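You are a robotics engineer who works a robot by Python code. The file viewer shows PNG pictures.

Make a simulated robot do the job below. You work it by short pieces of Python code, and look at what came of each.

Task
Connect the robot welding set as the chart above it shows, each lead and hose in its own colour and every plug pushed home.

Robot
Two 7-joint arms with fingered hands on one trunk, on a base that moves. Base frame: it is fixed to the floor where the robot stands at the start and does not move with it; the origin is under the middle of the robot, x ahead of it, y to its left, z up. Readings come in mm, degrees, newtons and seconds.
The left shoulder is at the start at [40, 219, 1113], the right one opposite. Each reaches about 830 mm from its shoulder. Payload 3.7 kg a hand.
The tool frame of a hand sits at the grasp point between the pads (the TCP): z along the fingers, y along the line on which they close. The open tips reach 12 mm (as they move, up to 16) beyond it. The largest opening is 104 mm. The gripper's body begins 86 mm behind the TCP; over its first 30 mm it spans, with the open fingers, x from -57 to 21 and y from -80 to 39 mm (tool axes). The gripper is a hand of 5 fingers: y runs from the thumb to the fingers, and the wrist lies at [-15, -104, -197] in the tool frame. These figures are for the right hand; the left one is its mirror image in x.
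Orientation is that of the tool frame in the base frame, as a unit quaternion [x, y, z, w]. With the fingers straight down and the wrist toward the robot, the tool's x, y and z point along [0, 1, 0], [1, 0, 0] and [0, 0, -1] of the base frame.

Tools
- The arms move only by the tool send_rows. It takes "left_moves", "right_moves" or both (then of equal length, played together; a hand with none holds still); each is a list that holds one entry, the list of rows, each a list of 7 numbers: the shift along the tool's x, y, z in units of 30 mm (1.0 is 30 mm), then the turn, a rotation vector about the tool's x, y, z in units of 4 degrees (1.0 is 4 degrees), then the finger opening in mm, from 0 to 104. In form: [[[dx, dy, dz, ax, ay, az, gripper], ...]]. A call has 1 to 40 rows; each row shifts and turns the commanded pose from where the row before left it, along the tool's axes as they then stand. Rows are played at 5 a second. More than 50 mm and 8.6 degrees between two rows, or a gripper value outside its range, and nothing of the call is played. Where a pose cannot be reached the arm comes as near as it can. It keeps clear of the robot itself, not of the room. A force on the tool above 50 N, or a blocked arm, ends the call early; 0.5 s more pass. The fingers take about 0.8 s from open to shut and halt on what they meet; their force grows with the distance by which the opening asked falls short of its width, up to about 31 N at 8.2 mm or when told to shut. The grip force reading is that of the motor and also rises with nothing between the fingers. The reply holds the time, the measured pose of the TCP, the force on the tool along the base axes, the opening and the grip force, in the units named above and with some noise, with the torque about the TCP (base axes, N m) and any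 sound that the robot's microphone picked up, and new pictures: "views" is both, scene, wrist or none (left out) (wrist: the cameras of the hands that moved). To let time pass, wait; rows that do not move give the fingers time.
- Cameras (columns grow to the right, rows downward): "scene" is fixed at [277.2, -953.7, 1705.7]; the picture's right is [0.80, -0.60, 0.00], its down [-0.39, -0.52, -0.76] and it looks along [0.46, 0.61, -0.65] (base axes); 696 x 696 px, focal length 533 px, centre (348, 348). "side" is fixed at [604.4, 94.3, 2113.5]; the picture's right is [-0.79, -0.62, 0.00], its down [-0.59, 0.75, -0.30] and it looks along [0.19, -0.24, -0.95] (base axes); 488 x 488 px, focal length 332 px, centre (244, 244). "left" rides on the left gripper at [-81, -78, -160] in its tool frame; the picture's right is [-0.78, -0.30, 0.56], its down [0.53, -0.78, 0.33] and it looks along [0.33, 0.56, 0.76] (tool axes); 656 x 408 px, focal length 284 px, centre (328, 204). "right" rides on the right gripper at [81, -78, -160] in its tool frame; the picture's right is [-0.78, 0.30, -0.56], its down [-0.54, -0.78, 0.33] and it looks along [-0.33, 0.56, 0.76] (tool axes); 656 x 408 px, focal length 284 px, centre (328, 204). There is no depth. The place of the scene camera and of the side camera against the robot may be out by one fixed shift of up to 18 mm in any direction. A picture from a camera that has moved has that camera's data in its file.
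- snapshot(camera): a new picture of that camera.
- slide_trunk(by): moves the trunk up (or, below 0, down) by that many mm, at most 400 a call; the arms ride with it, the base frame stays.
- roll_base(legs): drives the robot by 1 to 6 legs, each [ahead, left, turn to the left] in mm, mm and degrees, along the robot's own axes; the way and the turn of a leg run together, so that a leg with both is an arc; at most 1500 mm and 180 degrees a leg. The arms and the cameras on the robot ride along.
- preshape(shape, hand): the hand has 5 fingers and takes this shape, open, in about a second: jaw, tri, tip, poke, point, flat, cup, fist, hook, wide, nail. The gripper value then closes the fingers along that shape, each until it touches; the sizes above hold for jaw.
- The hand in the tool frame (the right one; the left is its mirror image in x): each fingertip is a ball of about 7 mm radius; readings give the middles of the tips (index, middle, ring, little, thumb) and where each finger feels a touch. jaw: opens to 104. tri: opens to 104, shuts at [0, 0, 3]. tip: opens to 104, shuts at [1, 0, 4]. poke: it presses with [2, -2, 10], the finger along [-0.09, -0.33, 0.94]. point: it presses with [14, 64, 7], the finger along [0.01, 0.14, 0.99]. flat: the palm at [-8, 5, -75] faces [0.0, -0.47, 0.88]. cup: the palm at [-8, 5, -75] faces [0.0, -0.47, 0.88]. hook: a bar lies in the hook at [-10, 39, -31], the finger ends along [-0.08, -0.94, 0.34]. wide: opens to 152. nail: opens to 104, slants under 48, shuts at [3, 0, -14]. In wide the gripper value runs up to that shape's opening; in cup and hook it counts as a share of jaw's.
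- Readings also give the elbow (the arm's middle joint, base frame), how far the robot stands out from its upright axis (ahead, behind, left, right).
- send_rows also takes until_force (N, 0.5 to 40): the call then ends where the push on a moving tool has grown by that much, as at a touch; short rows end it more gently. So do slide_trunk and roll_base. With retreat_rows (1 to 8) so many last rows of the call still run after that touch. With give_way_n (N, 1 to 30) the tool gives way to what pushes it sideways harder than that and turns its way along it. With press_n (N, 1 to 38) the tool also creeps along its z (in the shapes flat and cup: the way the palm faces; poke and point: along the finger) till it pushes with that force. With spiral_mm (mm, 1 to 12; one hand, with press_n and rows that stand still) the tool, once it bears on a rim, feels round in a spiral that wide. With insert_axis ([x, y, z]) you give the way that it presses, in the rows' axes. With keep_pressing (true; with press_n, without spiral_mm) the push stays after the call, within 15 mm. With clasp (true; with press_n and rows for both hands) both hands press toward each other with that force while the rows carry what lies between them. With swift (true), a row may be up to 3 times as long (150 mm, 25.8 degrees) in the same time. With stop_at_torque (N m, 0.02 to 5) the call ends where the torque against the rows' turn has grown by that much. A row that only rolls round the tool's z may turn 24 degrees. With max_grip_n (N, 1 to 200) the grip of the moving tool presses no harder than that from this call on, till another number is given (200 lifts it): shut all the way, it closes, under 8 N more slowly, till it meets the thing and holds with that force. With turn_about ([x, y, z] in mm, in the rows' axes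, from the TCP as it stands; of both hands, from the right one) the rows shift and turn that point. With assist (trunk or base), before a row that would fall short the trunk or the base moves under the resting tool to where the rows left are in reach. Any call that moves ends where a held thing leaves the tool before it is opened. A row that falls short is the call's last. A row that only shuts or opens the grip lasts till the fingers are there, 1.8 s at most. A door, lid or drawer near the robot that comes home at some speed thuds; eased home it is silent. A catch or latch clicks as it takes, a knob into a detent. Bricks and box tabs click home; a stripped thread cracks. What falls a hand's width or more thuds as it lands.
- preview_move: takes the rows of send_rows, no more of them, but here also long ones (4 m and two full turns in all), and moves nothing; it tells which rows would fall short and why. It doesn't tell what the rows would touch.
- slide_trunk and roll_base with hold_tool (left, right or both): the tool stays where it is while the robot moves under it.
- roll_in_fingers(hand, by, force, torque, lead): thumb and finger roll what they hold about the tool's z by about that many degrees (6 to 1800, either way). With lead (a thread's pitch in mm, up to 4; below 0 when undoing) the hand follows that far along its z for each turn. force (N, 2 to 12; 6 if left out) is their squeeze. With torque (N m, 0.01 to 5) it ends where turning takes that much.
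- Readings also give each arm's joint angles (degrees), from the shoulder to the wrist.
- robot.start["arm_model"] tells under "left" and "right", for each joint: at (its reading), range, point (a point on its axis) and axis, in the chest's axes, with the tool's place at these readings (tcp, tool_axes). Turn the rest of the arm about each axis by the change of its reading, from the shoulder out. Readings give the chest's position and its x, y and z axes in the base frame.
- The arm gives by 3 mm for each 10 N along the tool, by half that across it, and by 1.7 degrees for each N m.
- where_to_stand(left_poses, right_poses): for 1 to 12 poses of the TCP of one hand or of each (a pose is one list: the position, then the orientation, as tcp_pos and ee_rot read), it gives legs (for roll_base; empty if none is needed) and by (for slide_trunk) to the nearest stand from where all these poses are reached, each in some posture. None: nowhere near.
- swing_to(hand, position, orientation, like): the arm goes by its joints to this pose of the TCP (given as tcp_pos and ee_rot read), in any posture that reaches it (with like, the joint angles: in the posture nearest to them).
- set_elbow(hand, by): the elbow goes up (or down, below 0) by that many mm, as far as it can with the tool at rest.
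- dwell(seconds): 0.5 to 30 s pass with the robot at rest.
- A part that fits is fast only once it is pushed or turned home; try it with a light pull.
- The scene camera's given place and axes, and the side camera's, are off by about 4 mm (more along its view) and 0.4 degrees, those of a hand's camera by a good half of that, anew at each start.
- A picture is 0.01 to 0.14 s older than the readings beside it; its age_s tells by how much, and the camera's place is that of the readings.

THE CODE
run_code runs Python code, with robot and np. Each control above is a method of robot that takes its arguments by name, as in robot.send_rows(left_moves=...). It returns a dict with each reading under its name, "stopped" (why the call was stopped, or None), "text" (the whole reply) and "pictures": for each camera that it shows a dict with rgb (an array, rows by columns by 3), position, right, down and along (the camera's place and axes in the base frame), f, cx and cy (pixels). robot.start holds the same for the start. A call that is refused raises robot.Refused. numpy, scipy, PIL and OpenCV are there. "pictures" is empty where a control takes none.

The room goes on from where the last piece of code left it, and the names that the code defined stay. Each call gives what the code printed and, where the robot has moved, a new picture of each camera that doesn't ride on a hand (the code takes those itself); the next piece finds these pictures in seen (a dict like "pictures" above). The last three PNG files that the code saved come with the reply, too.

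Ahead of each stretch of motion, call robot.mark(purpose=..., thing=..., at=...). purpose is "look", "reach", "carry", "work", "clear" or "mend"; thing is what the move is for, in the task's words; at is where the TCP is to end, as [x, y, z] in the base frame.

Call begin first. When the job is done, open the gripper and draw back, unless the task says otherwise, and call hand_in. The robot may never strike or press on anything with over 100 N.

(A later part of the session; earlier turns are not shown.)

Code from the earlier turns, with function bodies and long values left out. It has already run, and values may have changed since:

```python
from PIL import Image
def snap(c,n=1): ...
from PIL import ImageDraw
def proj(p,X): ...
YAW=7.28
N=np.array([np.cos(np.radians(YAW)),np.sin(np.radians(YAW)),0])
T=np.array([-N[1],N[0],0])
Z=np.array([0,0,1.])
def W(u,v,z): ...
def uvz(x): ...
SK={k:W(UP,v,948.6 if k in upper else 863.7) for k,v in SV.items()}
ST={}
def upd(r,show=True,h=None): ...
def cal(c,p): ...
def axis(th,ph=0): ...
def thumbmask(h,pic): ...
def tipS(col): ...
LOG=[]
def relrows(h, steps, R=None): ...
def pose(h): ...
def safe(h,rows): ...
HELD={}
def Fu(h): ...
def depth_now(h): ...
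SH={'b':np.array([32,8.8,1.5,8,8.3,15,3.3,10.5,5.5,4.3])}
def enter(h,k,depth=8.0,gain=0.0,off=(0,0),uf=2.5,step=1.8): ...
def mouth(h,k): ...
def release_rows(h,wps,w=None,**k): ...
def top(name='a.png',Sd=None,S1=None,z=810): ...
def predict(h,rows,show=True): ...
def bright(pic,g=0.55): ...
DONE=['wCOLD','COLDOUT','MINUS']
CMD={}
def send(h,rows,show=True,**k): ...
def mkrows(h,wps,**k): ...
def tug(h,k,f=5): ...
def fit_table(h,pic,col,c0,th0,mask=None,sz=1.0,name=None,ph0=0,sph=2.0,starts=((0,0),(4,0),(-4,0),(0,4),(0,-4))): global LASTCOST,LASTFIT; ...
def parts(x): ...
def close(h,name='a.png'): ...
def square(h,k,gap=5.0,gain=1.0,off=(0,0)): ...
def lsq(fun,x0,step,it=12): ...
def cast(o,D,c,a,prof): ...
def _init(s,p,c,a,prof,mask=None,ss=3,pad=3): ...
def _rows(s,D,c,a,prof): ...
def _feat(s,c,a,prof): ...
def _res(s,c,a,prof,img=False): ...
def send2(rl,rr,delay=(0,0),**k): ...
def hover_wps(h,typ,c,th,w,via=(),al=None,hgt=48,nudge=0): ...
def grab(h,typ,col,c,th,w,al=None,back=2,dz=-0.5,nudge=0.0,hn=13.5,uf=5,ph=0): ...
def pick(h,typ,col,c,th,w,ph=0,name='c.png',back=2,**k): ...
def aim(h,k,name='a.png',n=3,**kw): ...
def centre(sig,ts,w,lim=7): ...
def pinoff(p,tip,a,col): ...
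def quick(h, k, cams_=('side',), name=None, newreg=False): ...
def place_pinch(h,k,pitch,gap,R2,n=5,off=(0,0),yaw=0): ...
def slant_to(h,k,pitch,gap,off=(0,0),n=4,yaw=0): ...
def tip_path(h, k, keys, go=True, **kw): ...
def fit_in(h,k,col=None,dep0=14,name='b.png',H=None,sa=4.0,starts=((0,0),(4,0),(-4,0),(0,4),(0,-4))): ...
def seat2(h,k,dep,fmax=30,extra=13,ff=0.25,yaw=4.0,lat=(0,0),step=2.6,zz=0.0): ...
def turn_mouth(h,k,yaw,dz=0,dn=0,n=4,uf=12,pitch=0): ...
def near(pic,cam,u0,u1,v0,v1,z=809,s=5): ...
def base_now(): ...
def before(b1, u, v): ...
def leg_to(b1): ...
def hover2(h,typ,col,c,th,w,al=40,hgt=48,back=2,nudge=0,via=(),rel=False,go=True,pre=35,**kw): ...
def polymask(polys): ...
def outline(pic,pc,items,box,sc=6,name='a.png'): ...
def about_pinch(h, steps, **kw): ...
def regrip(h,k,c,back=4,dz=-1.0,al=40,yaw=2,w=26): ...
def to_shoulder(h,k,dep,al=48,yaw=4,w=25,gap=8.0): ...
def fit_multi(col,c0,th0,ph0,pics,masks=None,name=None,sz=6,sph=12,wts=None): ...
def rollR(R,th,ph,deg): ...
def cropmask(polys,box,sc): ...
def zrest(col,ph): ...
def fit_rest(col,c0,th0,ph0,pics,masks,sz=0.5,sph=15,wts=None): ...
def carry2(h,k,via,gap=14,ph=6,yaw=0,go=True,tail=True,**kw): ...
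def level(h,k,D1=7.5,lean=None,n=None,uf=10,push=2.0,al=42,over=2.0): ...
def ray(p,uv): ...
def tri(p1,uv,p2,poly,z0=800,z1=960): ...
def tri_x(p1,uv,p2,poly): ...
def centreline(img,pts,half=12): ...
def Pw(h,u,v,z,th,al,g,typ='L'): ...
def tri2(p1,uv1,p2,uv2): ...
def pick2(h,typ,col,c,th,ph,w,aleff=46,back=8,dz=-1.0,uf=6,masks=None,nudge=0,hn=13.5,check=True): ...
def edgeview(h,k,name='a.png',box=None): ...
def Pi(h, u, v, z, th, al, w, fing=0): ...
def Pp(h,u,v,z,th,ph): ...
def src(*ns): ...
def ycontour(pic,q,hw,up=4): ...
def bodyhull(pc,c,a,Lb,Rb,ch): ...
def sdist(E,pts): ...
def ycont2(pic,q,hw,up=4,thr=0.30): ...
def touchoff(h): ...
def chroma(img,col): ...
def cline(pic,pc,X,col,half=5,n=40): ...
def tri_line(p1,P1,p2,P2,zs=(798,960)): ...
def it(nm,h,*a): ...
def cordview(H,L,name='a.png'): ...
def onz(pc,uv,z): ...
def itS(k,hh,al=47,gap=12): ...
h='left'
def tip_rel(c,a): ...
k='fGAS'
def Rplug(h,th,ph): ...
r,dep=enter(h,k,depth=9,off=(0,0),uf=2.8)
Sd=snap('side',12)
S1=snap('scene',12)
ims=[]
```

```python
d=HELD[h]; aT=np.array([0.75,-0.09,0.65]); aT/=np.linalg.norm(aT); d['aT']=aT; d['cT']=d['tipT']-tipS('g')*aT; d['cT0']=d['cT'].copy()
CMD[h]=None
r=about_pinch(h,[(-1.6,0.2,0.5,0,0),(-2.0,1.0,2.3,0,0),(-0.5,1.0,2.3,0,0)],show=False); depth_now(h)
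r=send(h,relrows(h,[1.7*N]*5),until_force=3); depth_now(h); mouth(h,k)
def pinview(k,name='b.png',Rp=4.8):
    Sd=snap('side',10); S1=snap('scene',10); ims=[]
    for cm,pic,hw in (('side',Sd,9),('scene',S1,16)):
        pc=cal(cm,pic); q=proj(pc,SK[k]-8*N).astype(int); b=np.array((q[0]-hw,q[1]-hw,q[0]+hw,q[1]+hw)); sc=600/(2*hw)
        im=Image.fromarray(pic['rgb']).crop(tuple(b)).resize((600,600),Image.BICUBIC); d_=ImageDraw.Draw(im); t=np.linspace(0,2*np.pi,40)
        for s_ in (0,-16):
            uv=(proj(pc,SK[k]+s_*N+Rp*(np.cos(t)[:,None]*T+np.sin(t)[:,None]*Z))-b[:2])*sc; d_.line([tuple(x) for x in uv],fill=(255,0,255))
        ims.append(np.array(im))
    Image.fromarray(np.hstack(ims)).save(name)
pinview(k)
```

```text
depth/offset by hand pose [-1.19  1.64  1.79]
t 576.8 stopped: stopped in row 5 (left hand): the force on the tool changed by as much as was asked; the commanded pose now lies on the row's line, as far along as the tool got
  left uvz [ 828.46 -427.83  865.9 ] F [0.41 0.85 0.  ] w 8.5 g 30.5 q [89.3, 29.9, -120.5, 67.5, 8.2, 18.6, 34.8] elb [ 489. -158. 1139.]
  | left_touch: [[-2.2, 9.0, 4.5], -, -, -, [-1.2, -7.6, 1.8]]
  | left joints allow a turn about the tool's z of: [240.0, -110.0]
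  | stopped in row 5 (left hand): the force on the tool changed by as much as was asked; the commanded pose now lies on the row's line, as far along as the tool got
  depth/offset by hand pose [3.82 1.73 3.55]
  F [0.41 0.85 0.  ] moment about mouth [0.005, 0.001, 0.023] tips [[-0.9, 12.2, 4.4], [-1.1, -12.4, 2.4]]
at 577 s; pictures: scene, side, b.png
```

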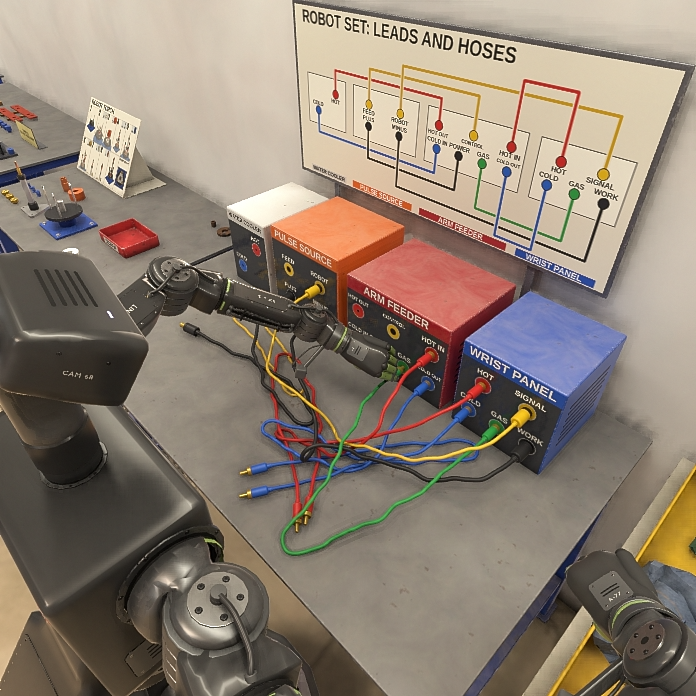

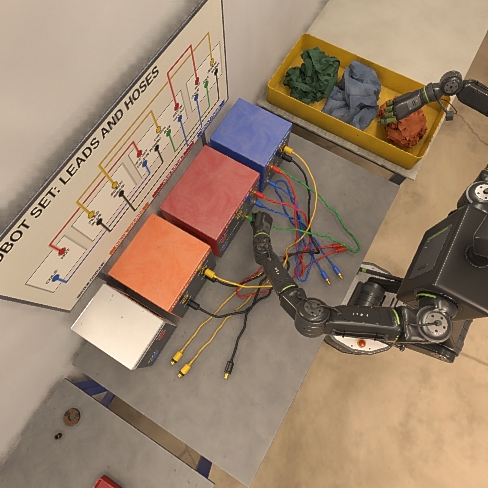

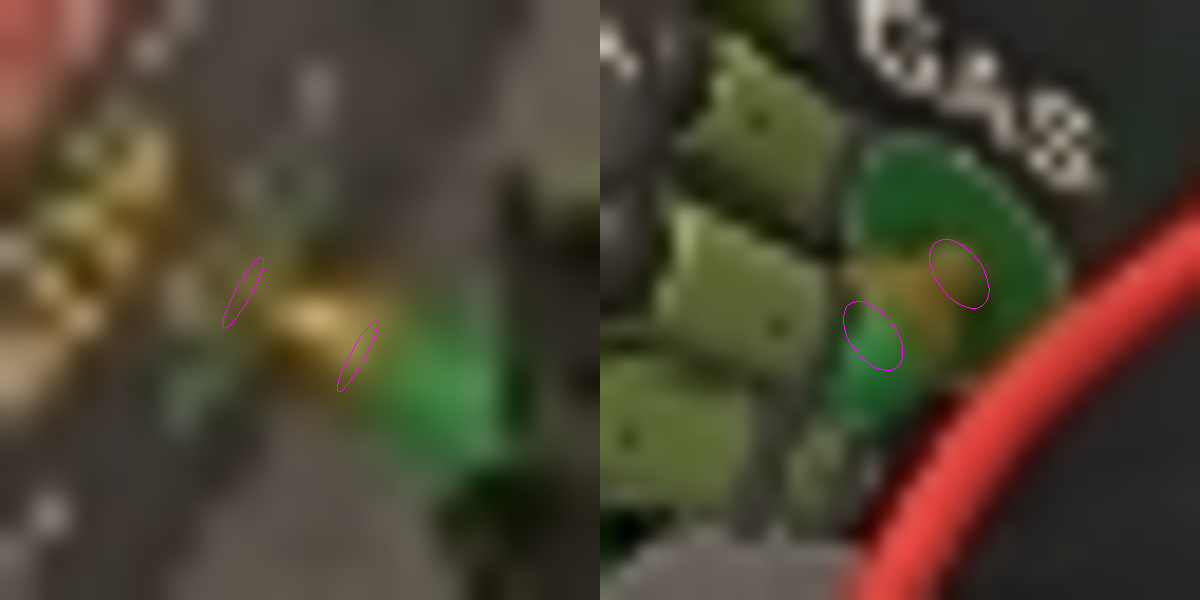

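```python
steps=[]
for i in range(9):
    s=2.6*(i+1); w_=np.clip((s-9)/14,0,1)
    steps.append((s,0.8*min(1,(i+1)/2)+1.6*w_,-0.4*min(1,(i+1)/2)+0.3*w_,-2.0*w_,5.0*np.clip((s-3)/12,0,1)))
r=about_pinch(h,steps,until_force=30); depth_now(h); mouth(h,k); sn='snap' in r['text']
x,c,a=fit_in(h,k,dep0=13,starts=((0,0),),name='a.png'); pinview(k)
```

```text
t 579.0 stopped: None
  left uvz [ 840.16 -427.81  865.3 ] F [-22.14   1.92   0.1 ] w 8.9 g 31.1 q [84.9, 29.2, -115.3, 62.1, 6.5, 22.5, 28.5] elb [ 488. -161. 1115.]
  | left_touch: [[-1.1, 8.0, 4.4], -, -, -, [-5.1, -8.0, 1.1]]
  | left joints allow a turn about the tool's z of: [230.0, -90.0]
  depth/offset by hand pose [14.17 -0.28  6.33]
  F [-22.14   1.92   0.1 ] moment about mouth [0.091, -0.026, -0.067] tips [[-1.5, 11.4, 3.8], [-6.0, -11.7, 1.6]]
  in socket: depth 12.0 yaw 3.3 pitch 1.3 dv 0.4 dz 0.7 cost 0.52 pinch-centre [-5.34 -0.62 -0.51]
at 579 s; pictures: scene, side, a.png, b.png
```

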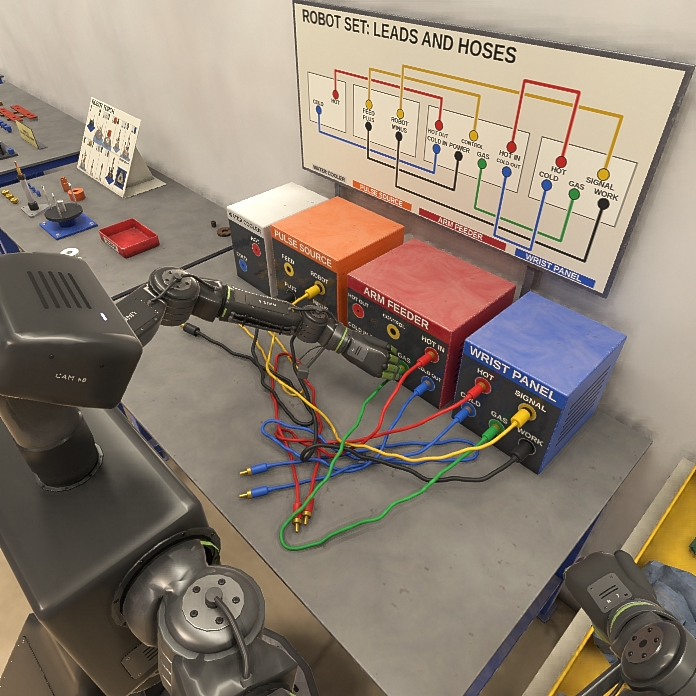

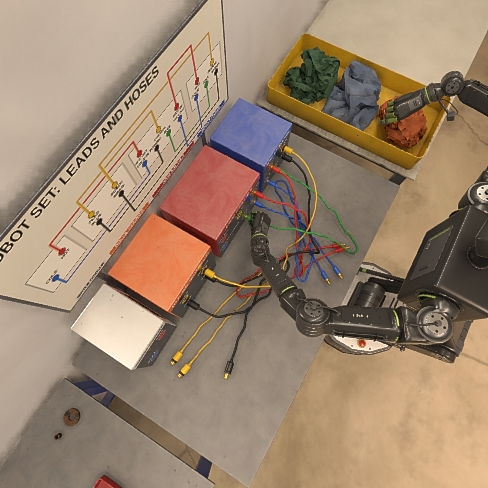

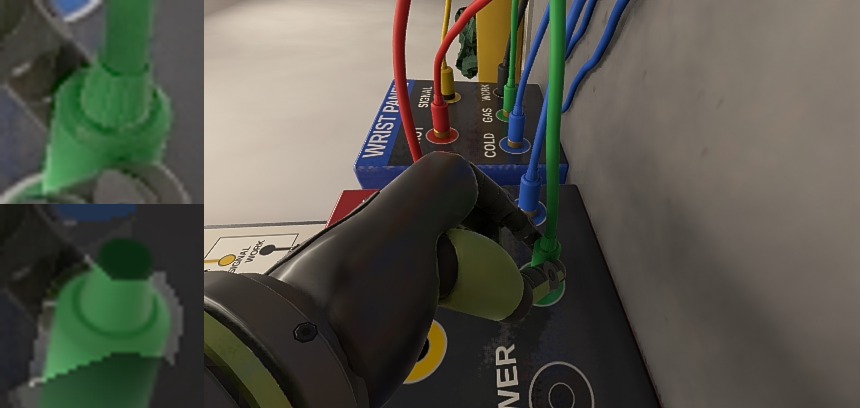

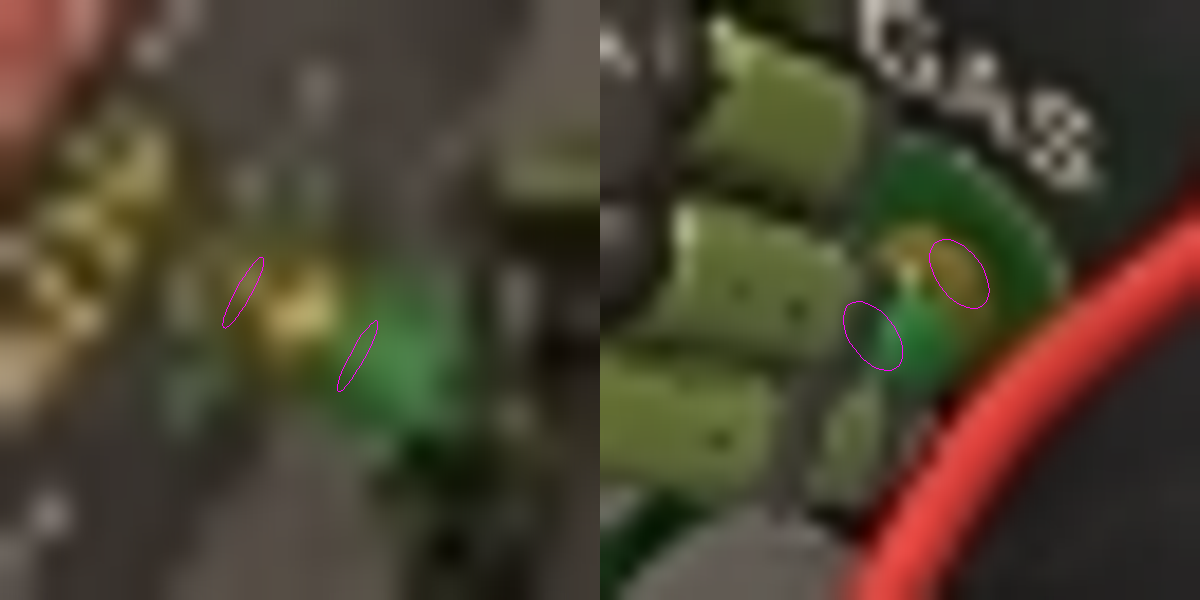

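```python
r,sn=turn_mouth(h,k,-4.5,dz=0.0,dn=5.0,n=3,uf=12); print('snap',sn)
x,c,a=fit_in(h,k,dep0=14,starts=((0,0),),name='a.png')
```

```text
t 579.9 stopped: None
  left uvz [ 845.57 -426.49  866.1 ] F [-20.36   2.4    1.2 ] w 9.2 g 31.2 q [84.2, 26.9, -115.6, 54.3, 5.4, 32.3, 28.2] elb [ 492. -172. 1113.]
  | left_touch: [[-2.5, 10.0, 4.0], -, -, -, [-7.0, -5.9, 2.4]]
  | left joints allow a turn about the tool's z of: [230.0, -100.0]
  | heard: snap
  depth/offset by hand pose [20.28 -3.5   7.39]
  F [-20.36   2.4    1.2 ] moment about mouth [0.054, -0.047, -0.115] tips [[0.1, 13.5, 4.2], [-7.0, -9.6, 2.0]]
snap True
  in socket: depth 14.5 yaw 0.5 pitch 0.4 dv -0.0 dz 0.9 cost 0.50 pinch-centre [-1.98 -1.66  0.09]
at 580 s; pictures: scene, side, a.png
```

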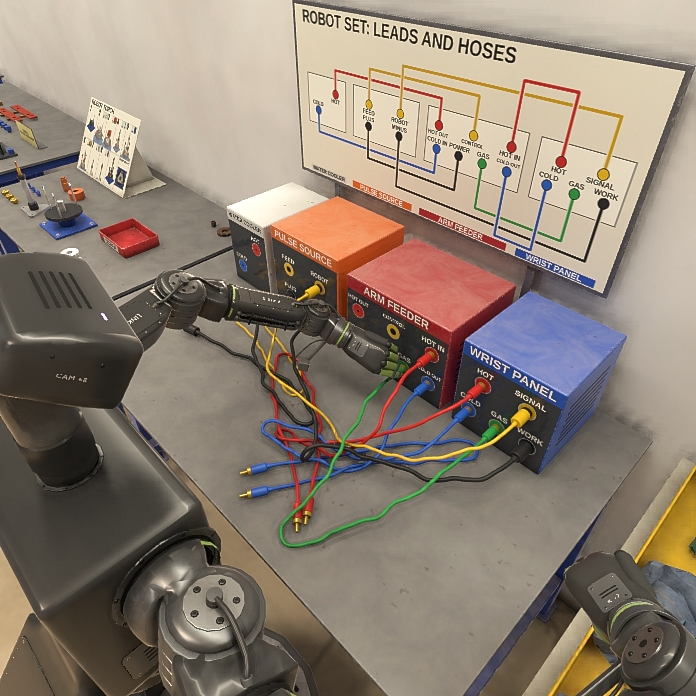

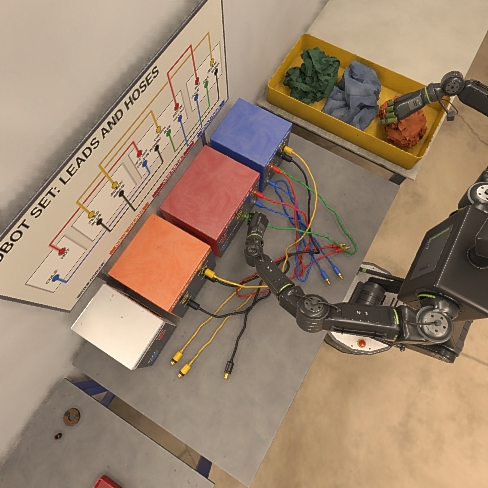

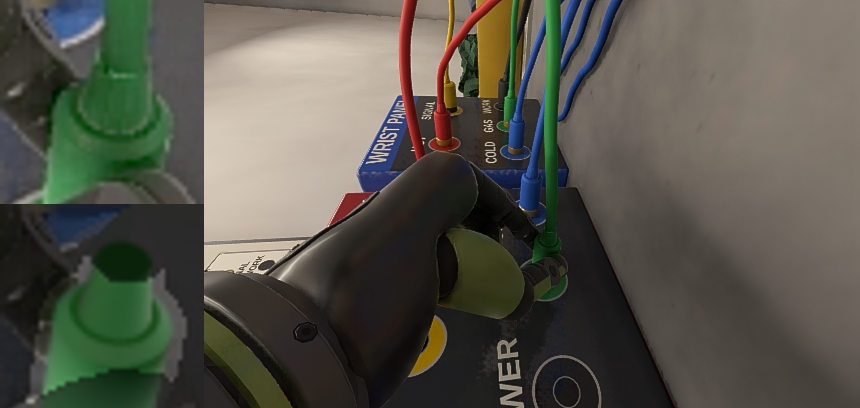

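```python
r,dep=tug(h,k); x,c,a=fit_in(h,k,dep0=14.5,starts=((0,0),),name=None)
if x[0]>13.3: DONE.append(k)
print(DONE)
Hc=[l for l in LOG if l[0]=='above gcord2'][-1][1]
B=lambda P:(bright(P)['rgb'] if isinstance(bright(P),dict) else bright(P))
Image.fromarray(B(Hc)).crop((280,50,430,330)).resize((750,1400),Image.BICUBIC).save('a.png')
S1=snap('scene',16); Image.fromarray(S1['rgb']).crop((290,400,490,500)).resize((1500,750),Image.BICUBIC).save('b.png')
```

```text
pull L 15.8 F [ 3.98 -0.41  0.5 ] None []
  depth/offset by hand pose [18.23 -2.36  7.  ]
  in socket: depth 14.5 yaw 0.1 pitch 0.1 dv -0.0 dz 0.2 cost 0.59 pinch-centre [-3.79 -1.21 -0.24]
['wCOLD', 'COLDOUT', 'MINUS', 'PLUS', 'WORK', 'wGAS', 'wHOT', 'HOTIN', 'SIGNAL', 'ROBOT', 'fGAS']
at 582 s; pictures: scene, side, a.png, b.png
```

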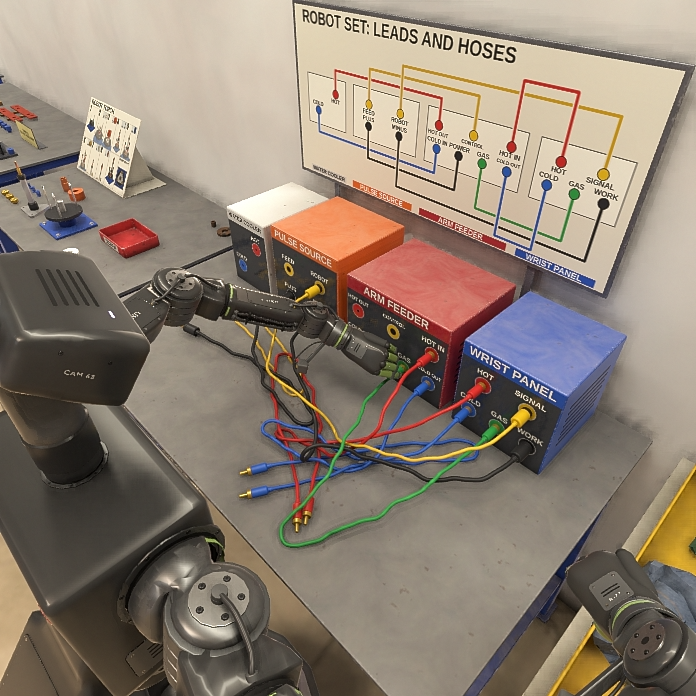

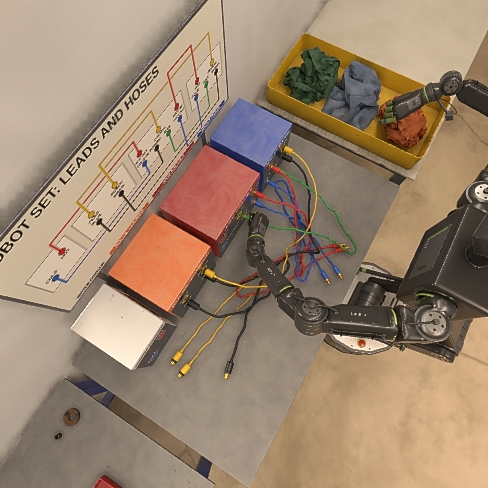

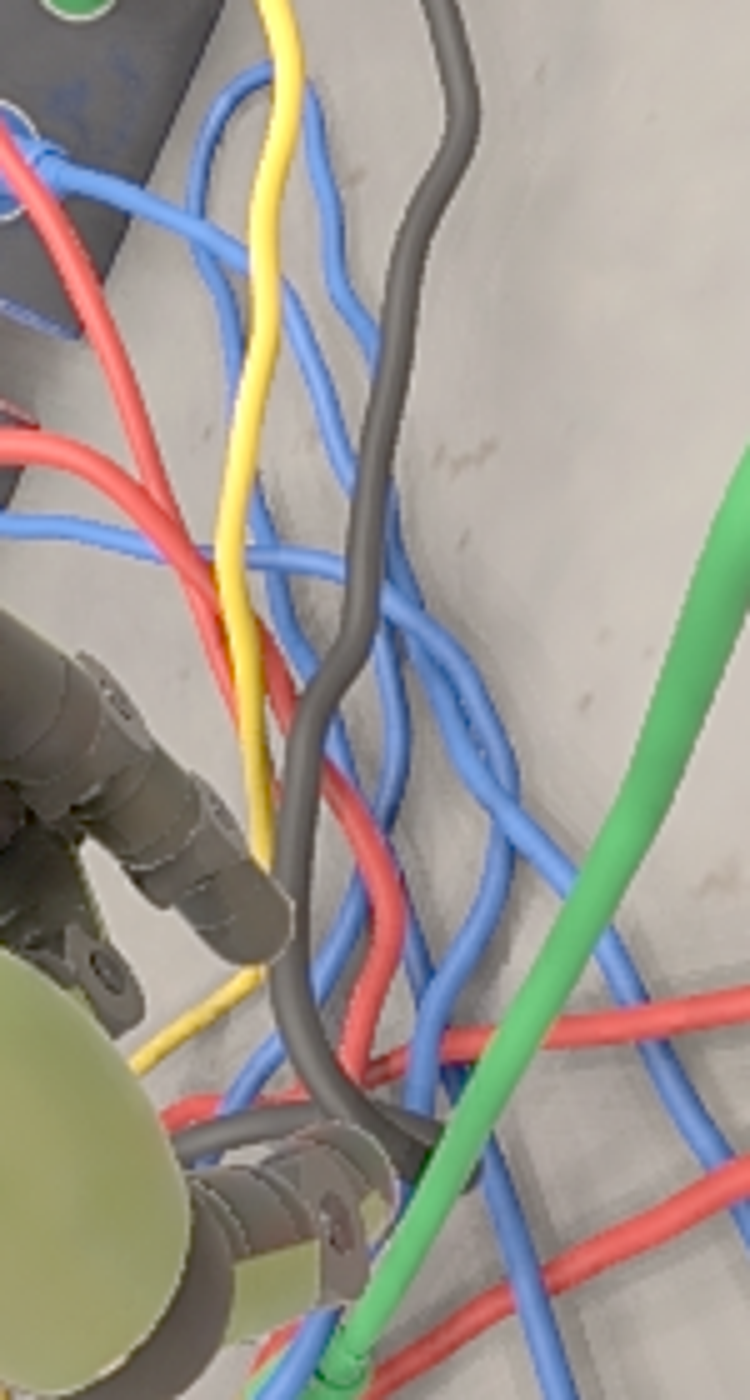

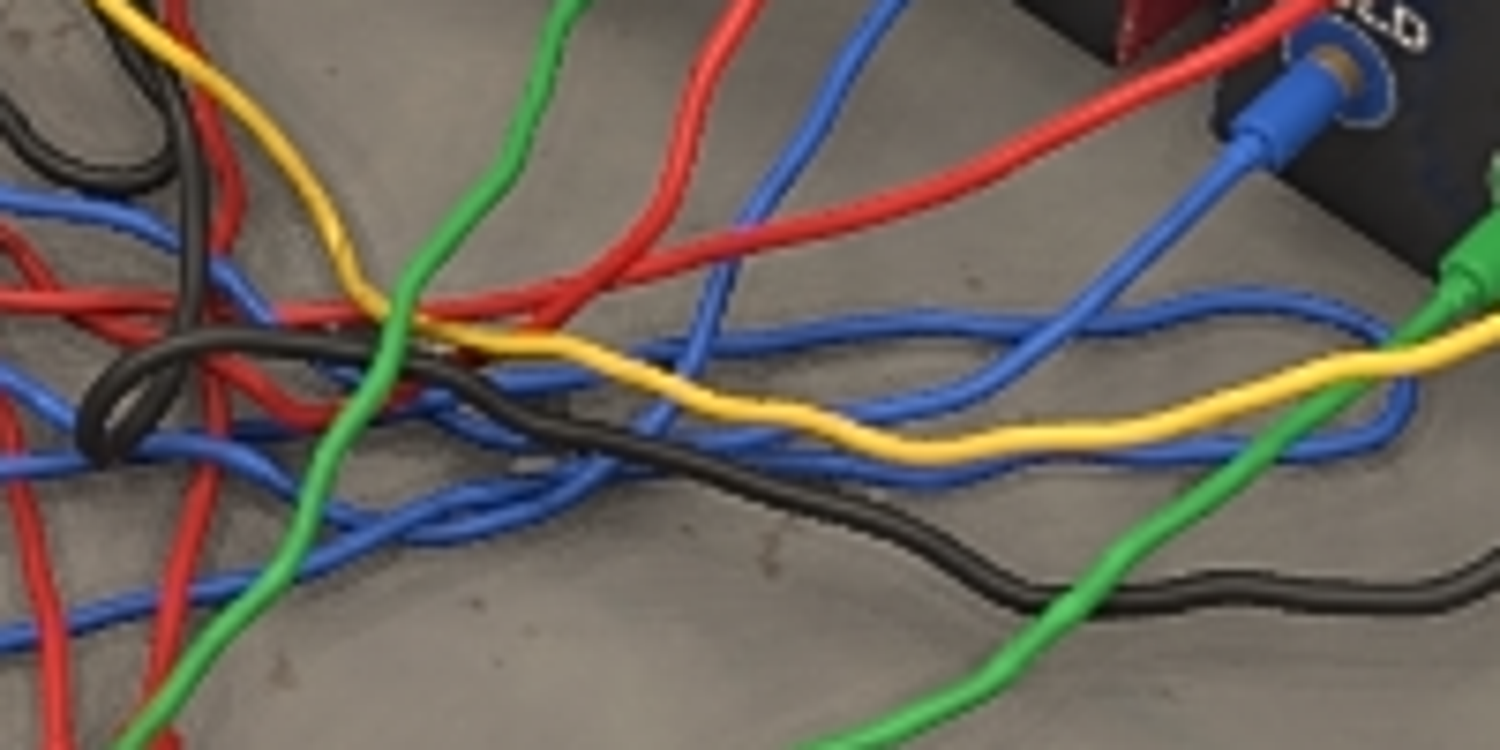

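```python
h='left'; CMD[h]=None
b1=(190,-330,0)
u_,v_,dth=before(b1,640,-90)
p0,R0=pose(h)
wps=[Pw(h,740,-385,975,10,45,34),Pw(h,u_,v_,1020,60,44,38)]
rows=release_rows(h,wps,w=34,vmax=34,wmax=7.5); predict(h,rows); print(len(rows))
if safe(h,rows):
    robot.mark(purpose="clear",thing="green plug in the feeder's GAS",at=list(wps[-1][0])); r=send(h,rows)
    robot.mark(purpose="reach",thing="black plug",at=list(W(622,90,815)))
    r=upd(robot.roll_base(legs=[leg_to(b1)])); CMD.clear(); print(base_now(),r['stopped'])
Sd,S1=top('a.png'); print(SH['k'])
```

```text
predicted q [ 142.   37. -143.  138.   48.  -68.   63.] e 0.0 elbow [ 380. -120. 1347.] lowest 1114
15
t 587.0 stopped: None
  left uvz [ 612.56 -284.72 1023.4 ] F [-0.77  0.3   0.1 ] w 36.7 g 0.1 q [128.8, 48.1, -126.7, 137.7, 47.1, -78.6, 51.0] elb [ 387.  -74. 1281.]
  | left joints allow a turn about the tool's z of: [230.0, -100.0]
t 589.1 stopped: None
  left uvz [ 636.84  -93.05 1021.8 ] F [-0.78  0.2   0.2 ] w 36.7 g 0.0 q [128.7, 47.8, -126.7, 137.6, 47.1, -78.7, 51.0] elb [ 413.  114. 1284.]
  right uvz [ 597.58 -809.15 1032.5 ] F [0.37 0.56 0.  ] w 58.8 g 0.1 q [76.1, 102.1, -67.8, 103.8, 120.0, -57.7, -79.8] elb [ 185. -862. 1170.]
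(np.float64(185.8943556528374), np.float64(-329.1092653457456), -0.1800000000000006) None
[32.5  13.    1.9   7.2  12.95 20.3   6.2  10.8   6.3   5.3 ]
at 589 s; pictures: scene, side, a.png
```

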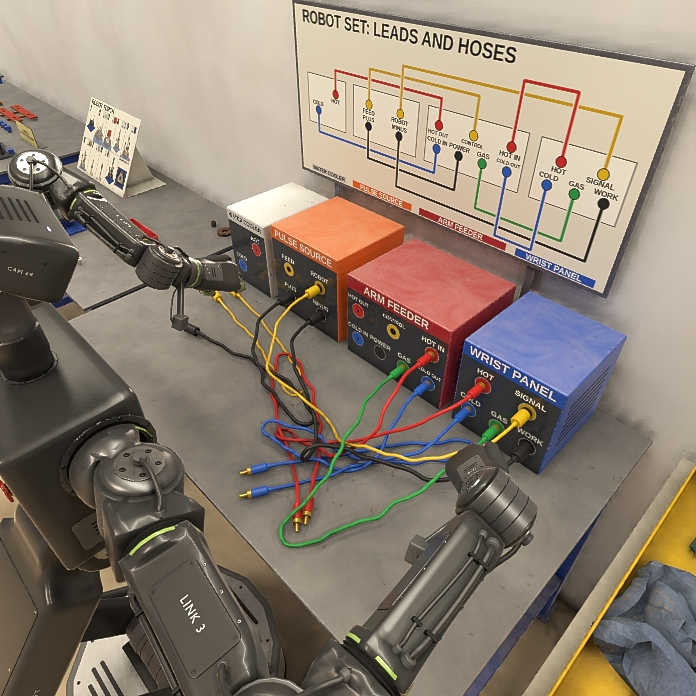

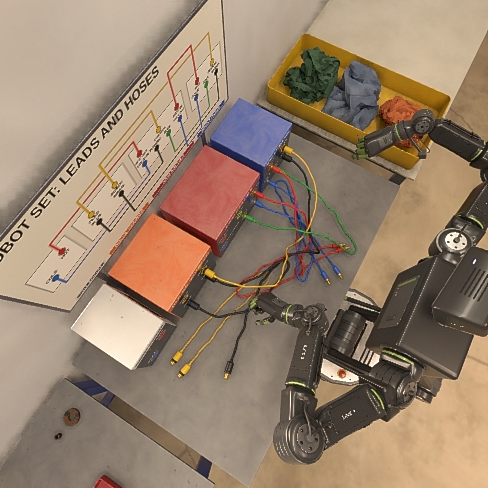

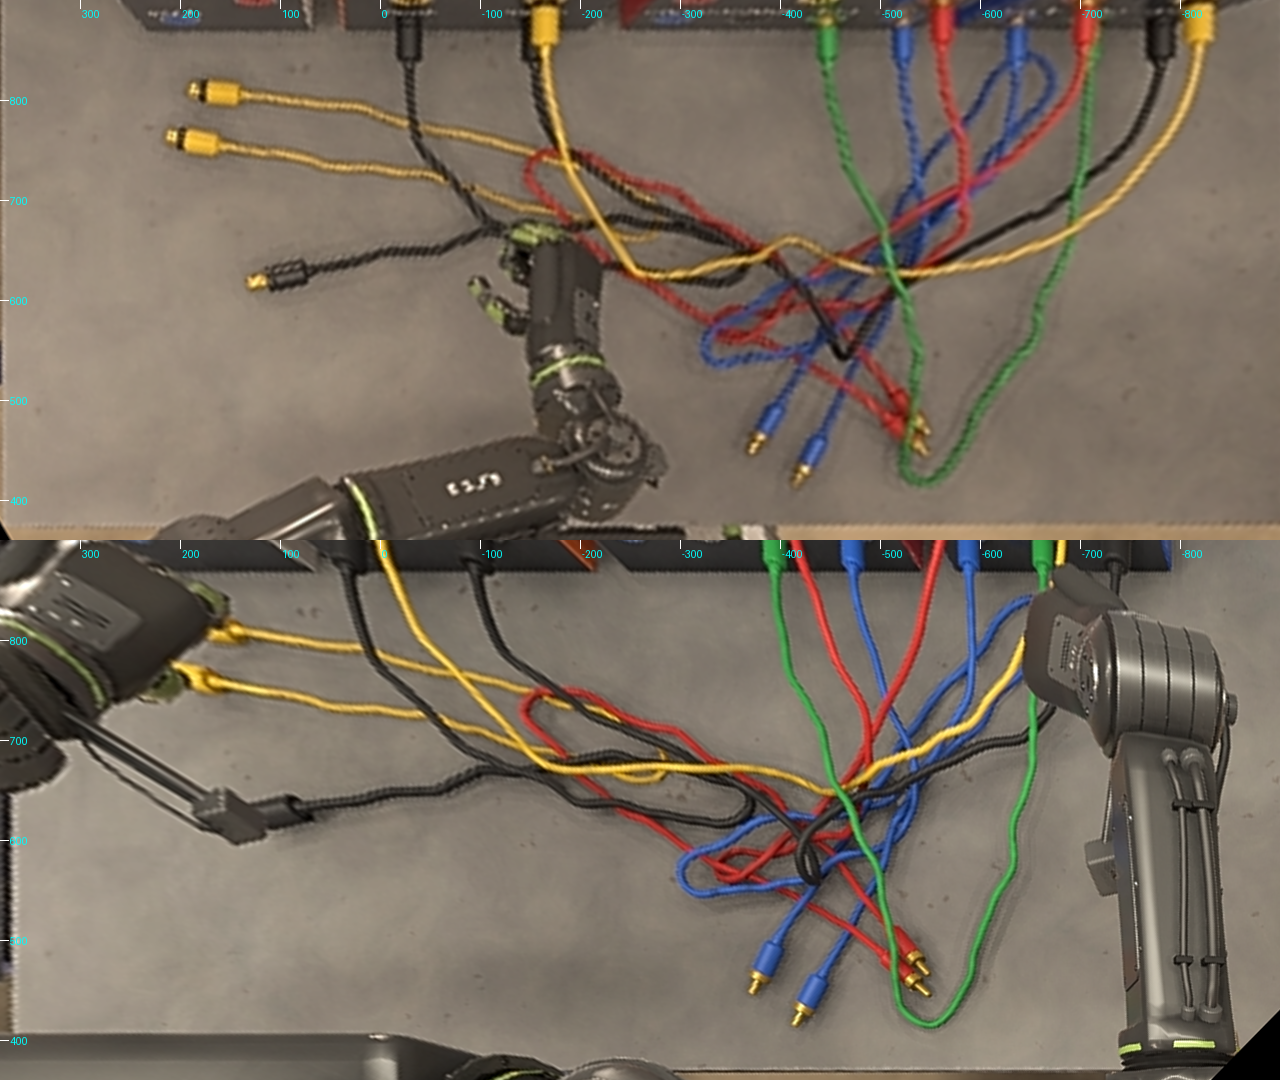

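```python
cK=W(626,93,813.3); thK=YAW+103; k='POWER'
H=hover2(h,'L','k',cK,thK,42,al=46,hgt=45,back=6,pre=45,vmax=30,wmax=7)
if H is not None:
    pH=cal(h,H)
    cK,thK=fit_table(h,H,'k',cK,thK,mask=thumbmask(h,H),sz=1,sph=4,starts=((0,0),(3,0),(-3,0)))
    q=proj(pH,cK).astype(int); b=np.array((q[0]-60,q[1]-60,q[0]+60,q[1]+60)); outline(H,pH,[(cK,axis(thK,0),SH['k'])],b,6,'a.png')
```

```text
predicted q [ 105.   51. -140.  116.   36.  -89.   77.] e 0.0 elbow [ 436.  129. 1192.] lowest 1192
t 591.8 stopped: None
  left uvz [626.94  84.33 857.1 ] F [ 0.22 -0.63  0.3 ] w 39.6 g 0.0 q [94.5, 56.5, -126.0, 115.6, 30.3, -93.8, 70.6] elb [ 420.  149. 1157.]
  | left joints allow a turn about the tool's z of: [230.0, -100.0]
  table: c [608.49 173.56 813.95] uv [625.58  95.06 813.95] th 109.6 pitch 0.3 cost 0.59
at 592 s; pictures: scene, side, a.png
```

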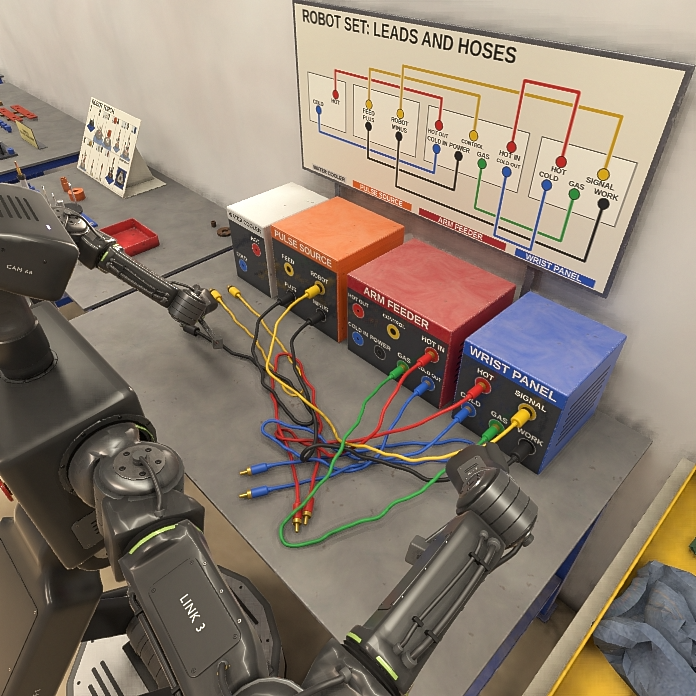

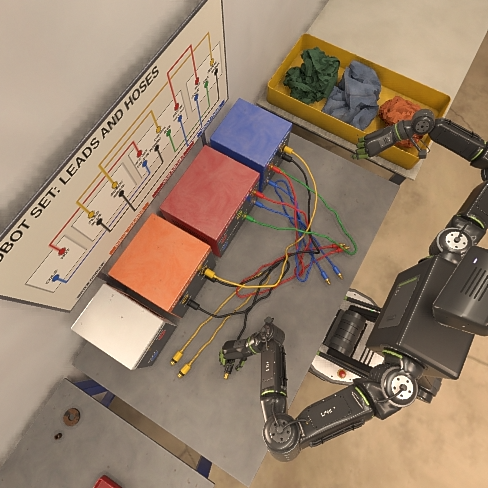

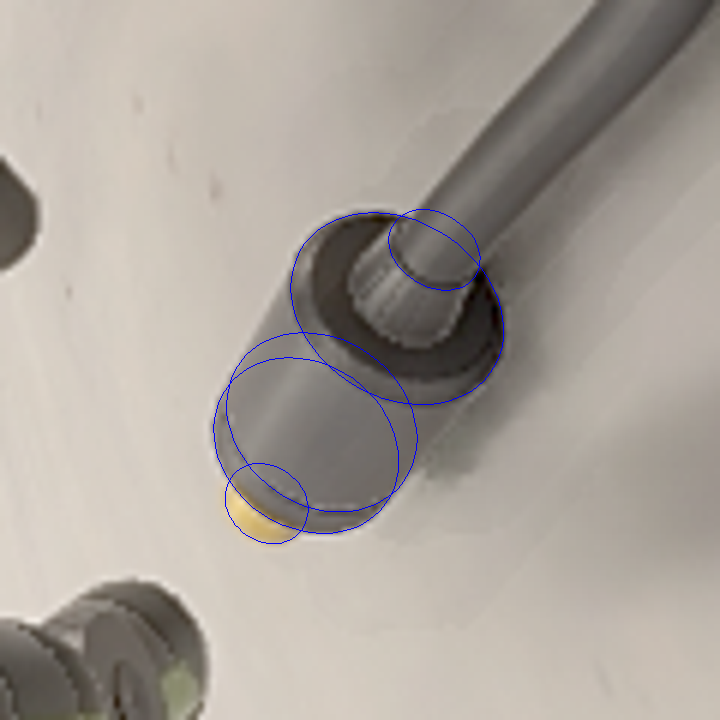

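```python
cK[2]=813.4
out=pick2(h,'L','k',cK,thK,0,42,aleff=47,back=7,dz=-0.4)
if out is not None:
    ea,ey,eu=out[:3]
    if abs(ea)<3 and abs(ey)<4 and abs(eu)<1.3: ok=close(h,'b.png')
```

```text
t 594.1 stopped: None
  left uvz [629.1  88.6 814.1] F [ 0.12 -0.62 -0.2 ] w 39.6 g 0.1 q [85.7, 54.9, -123.7, 110.7, 24.8, -91.6, 72.3] elb [ 425.  140. 1128.]
  | left joints allow a turn about the tool's z of: [230.0, -100.0]
  err uvz [ 1.69  0.76 -2.  ] rot [-0.33  0.01 -0.2 ]
  table: c [608.28 171.41 813.38] uv [625.1   92.95 813.38] th 111.9 pitch 1.1 cost 0.62
  off: along -2.2 side -2.4 up 2.0
at 594 s; pictures: scene, side, a.png
```

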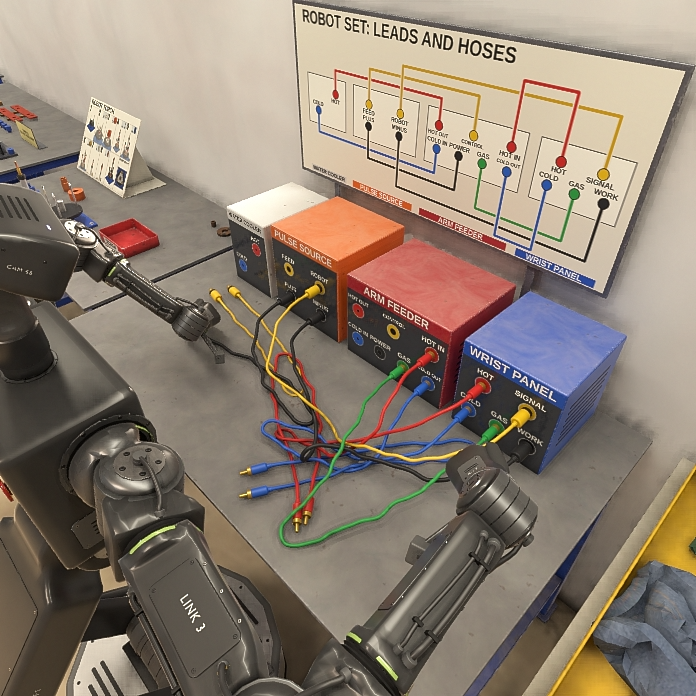

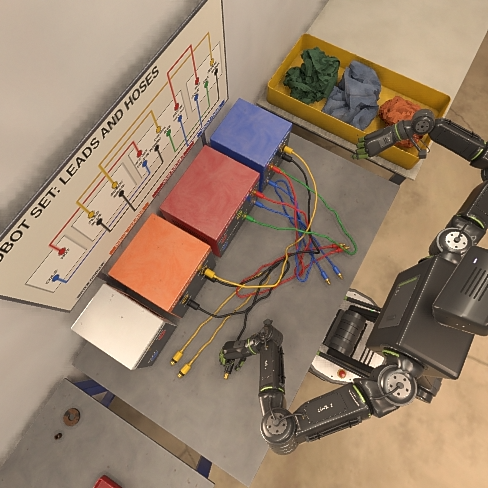

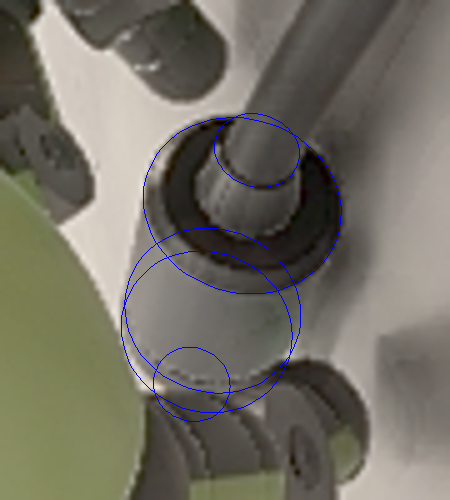

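```python
def fix(h,out,gain=0.8):
    ea,ey,eu,c,a=out; p,R=pose(h); dl=gain*(ea*a+ey*R[:,1]+eu*np.cross(a,np.cross(Z,a))/np.linalg.norm(np.cross(Z,a)))
    r=send(h,relrows(h,[dl]),show=False); d=HELD[h]; cT=R.T@(c-p-dl); cT[1]=0; d.update(cT=cT,cT0=cT)
fix(h,out); ok=close(h,'b.png')
if ok:
    CMD[h]=None
    wps=[Pp(h,615,130,845,104,4),Pp(h,575,260,890,106,10),Pp(h,535,385,930,107,12)]
    rows=mkrows(h,wps,vmax=18,wmax=5); predict(h,rows); print(len(rows))
    if safe(h,rows):
        robot.mark(purpose="carry",thing="black plug to POWER, drawing its lead's slack out first",at=list(SK[k]-30*N))
        r=send(h,rows[:11])
        if not r['stopped'] and np.linalg.norm(r['left_contact_force'])<5: r=send(h,rows[11:])
        Sd,S1=top('a.png')
```

```text
closed w 17.6 g 31.1 F [0.0, 0.4, 0.1] touch [[0.0, 11.2, 2.8], None, None, None, [-0.9, -13.1, 3.3]] tips [[-1.3, 14.3, 2.7], [-1.7, -18.7, 2.9]]
  held: yaw 104.0 pitch 0.5 cost 0.66 | tool c [ 3.34 -2.28  5.48] a [0.691, -0.032, 0.722] pinch s=-5.3 off [-1.19 -0.09  1.13]
  hold ok: True
  predicted q [ 106.  100. -122.  103.   14.  -65.   26.] e 0.0 elbow [ 198.  208. 1132.] lowest 1128
21
t 599.1 stopped: None
  left uvz [583.56 238.78 886.  ] F [-0.03 -1.   -0.7 ] w 17.6 g 31.1 q [94.3, 81.2, -122.4, 114.6, 15.6, -84.7, 48.7] elb [ 296.  202. 1142.]
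  | left_touch: [[-0.6, 11.3, 3.6], -, -, -, [-1.2, -13.9, 3.1]]
  | left joints allow a turn about the tool's z of: [220.0, -50.0]
t 602.2 stopped: None
  left uvz [536.49 380.89 934.  ] F [-0.22 -0.17 -1.  ] w 17.6 g 31.5 q [95.7, 99.2, -113.4, 103.9, 14.3, -64.9, 28.3] elb [ 200.  208. 1136.]
  | left_touch: [[-0.9, 11.0, 2.9], -, -, -, [-1.1, -14.1, 3.4]]
  | left joints allow a turn about the tool's z of: [200.0, -140.0]
at 602 s; pictures: scene, side, b.png, a.png
```

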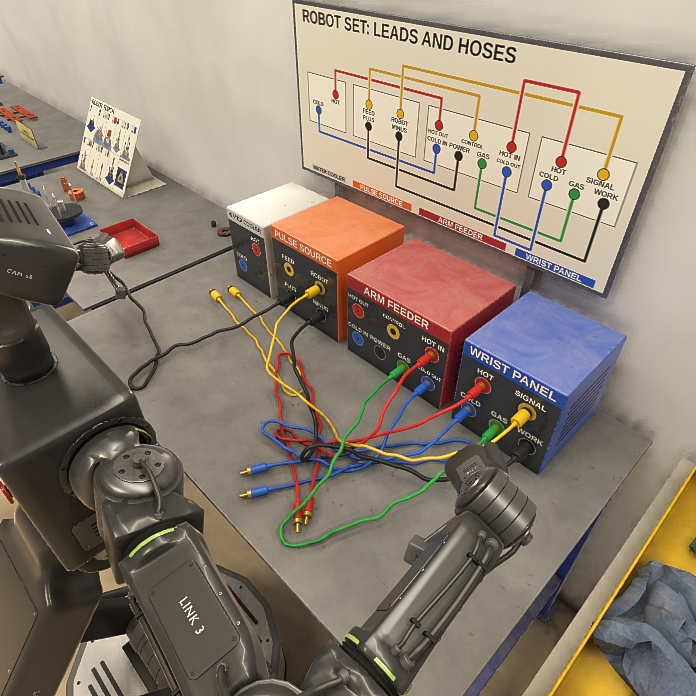

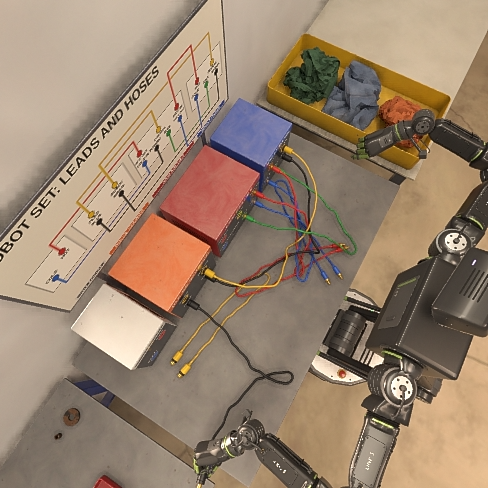

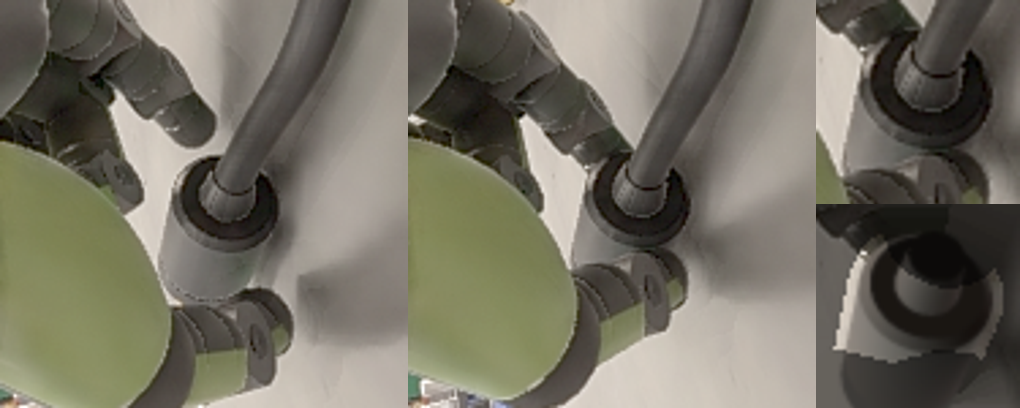

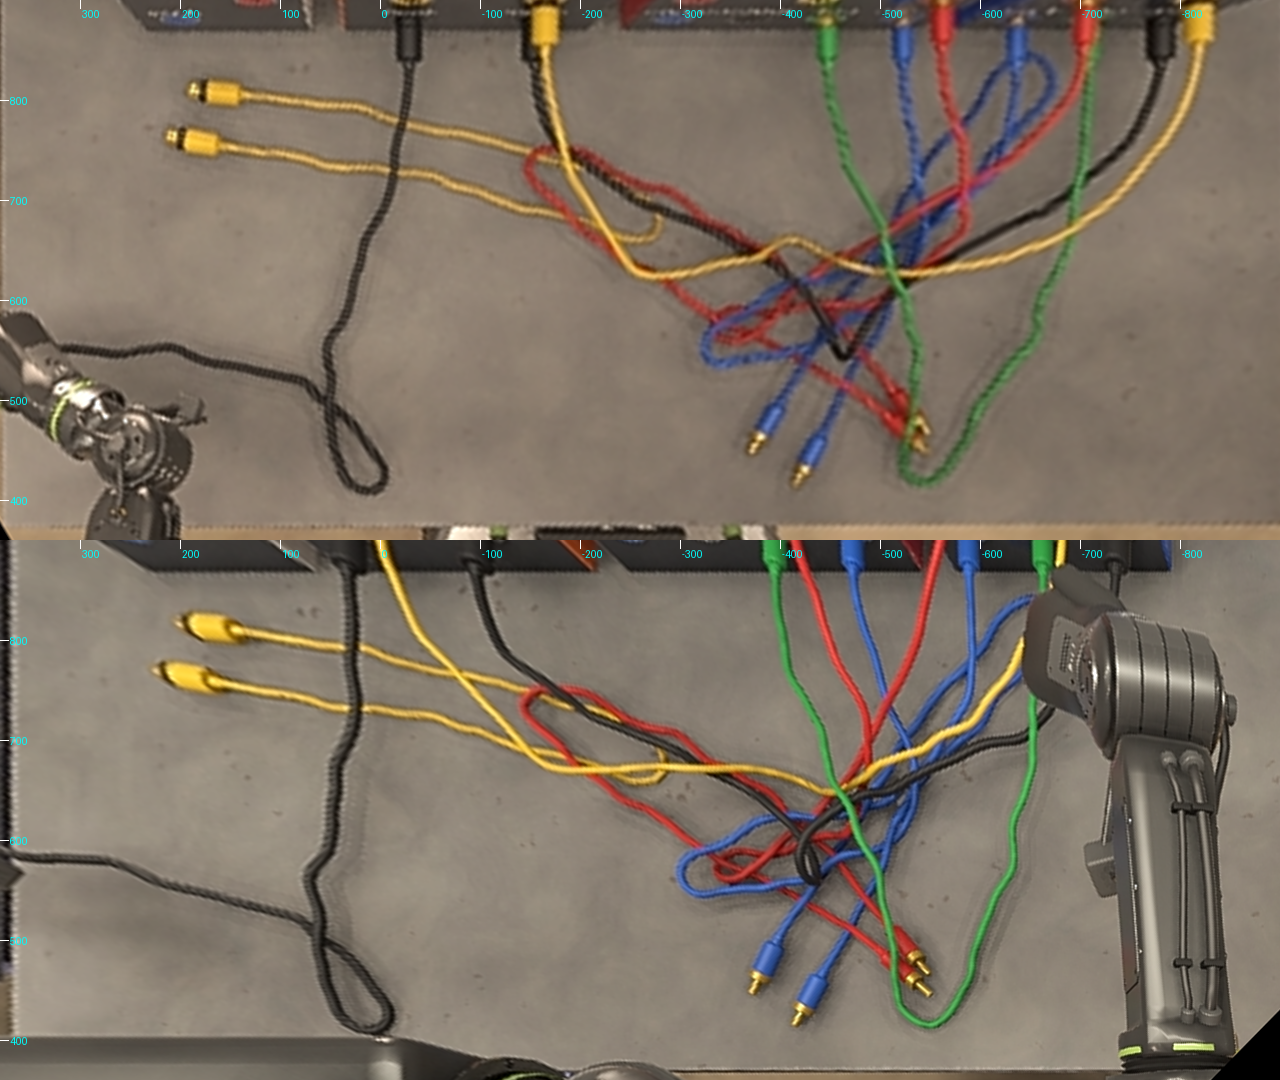

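```python
via=[(590,335,1010,70,6),(675,150,1060,25,3),(705,-110,1035,0,0),(715,-310,950,-4,0),(765,-350,872,0,0)]
r=carry2(h,k,via=via,ph=0,gap=16,vmax=36,wmax=7,go=False)
CMD[h]=None
r=carry2(h,k,via=via,ph=0,gap=16,vmax=36,wmax=7)
if r is not None:
    e=quick(h,k,cams_=('side','scene'),name='a.png',newreg=True); print(ST['left_touch'])
    H=edgeview(h,k,'b.png')
```

```text
predicted q [ 77.  22. -96.  81.  52. -24. -27.] e 0.0 elbow [ 522.   -7. 1077.] lowest 1069
  rows 34
  predicted q [ 77.  22. -96.  81.  52. -24. -27.] e 0.0 elbow [ 522.   -7. 1077.] lowest 1069
  rows 34
t 610.1 stopped: None
  left uvz [ 804.24 -354.67  864.8 ] F [-0.28  1.75 -0.8 ] w 17.1 g 31.0 q [77.7, 23.0, -97.4, 82.5, 51.4, -23.3, -26.0] elb [ 522.   -6. 1085.]
  | left_touch: [[-0.6, 10.0, 3.3], -, -, -, [-2.6, -14.3, 2.6]]
  | left joints allow a turn about the tool's z of: [180.0, -80.0]
  err uvz [-0.96  1.86  2.73] rot [-0.05 -0.01 -0.21]
  scores {'COLDIN': 0.64, 'POWER': 0.35, 'fGAS': 0.23, 'COLDOUT': 0.35, 'wHOT': 0.51, 'wCOLD': 0.65, 'wGAS': 0.36, 'SIGNAL': 0.4, 'WORK': 0.3}
  reg ['COLDIN', 'wHOT', 'wCOLD'] [-0.95  2.65  0.16] [-0.1  -0.08 -0.01] sd [1.2 0.4 0.4] rms 0.03
  tip-socket [-17.04  -3.17   8.13] yaw -4.0 pitch 6.5 cost 0.41 alpha 40 aT [0.77 0.03 0.64] pin res [(-0.0, 54), (-0.0, 78)]
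[[-0.6, 10.0, 3.3], None, None, None, [-2.6, -14.3, 2.6]]
at 610 s; pictures: scene, side, a.png, b.png
```

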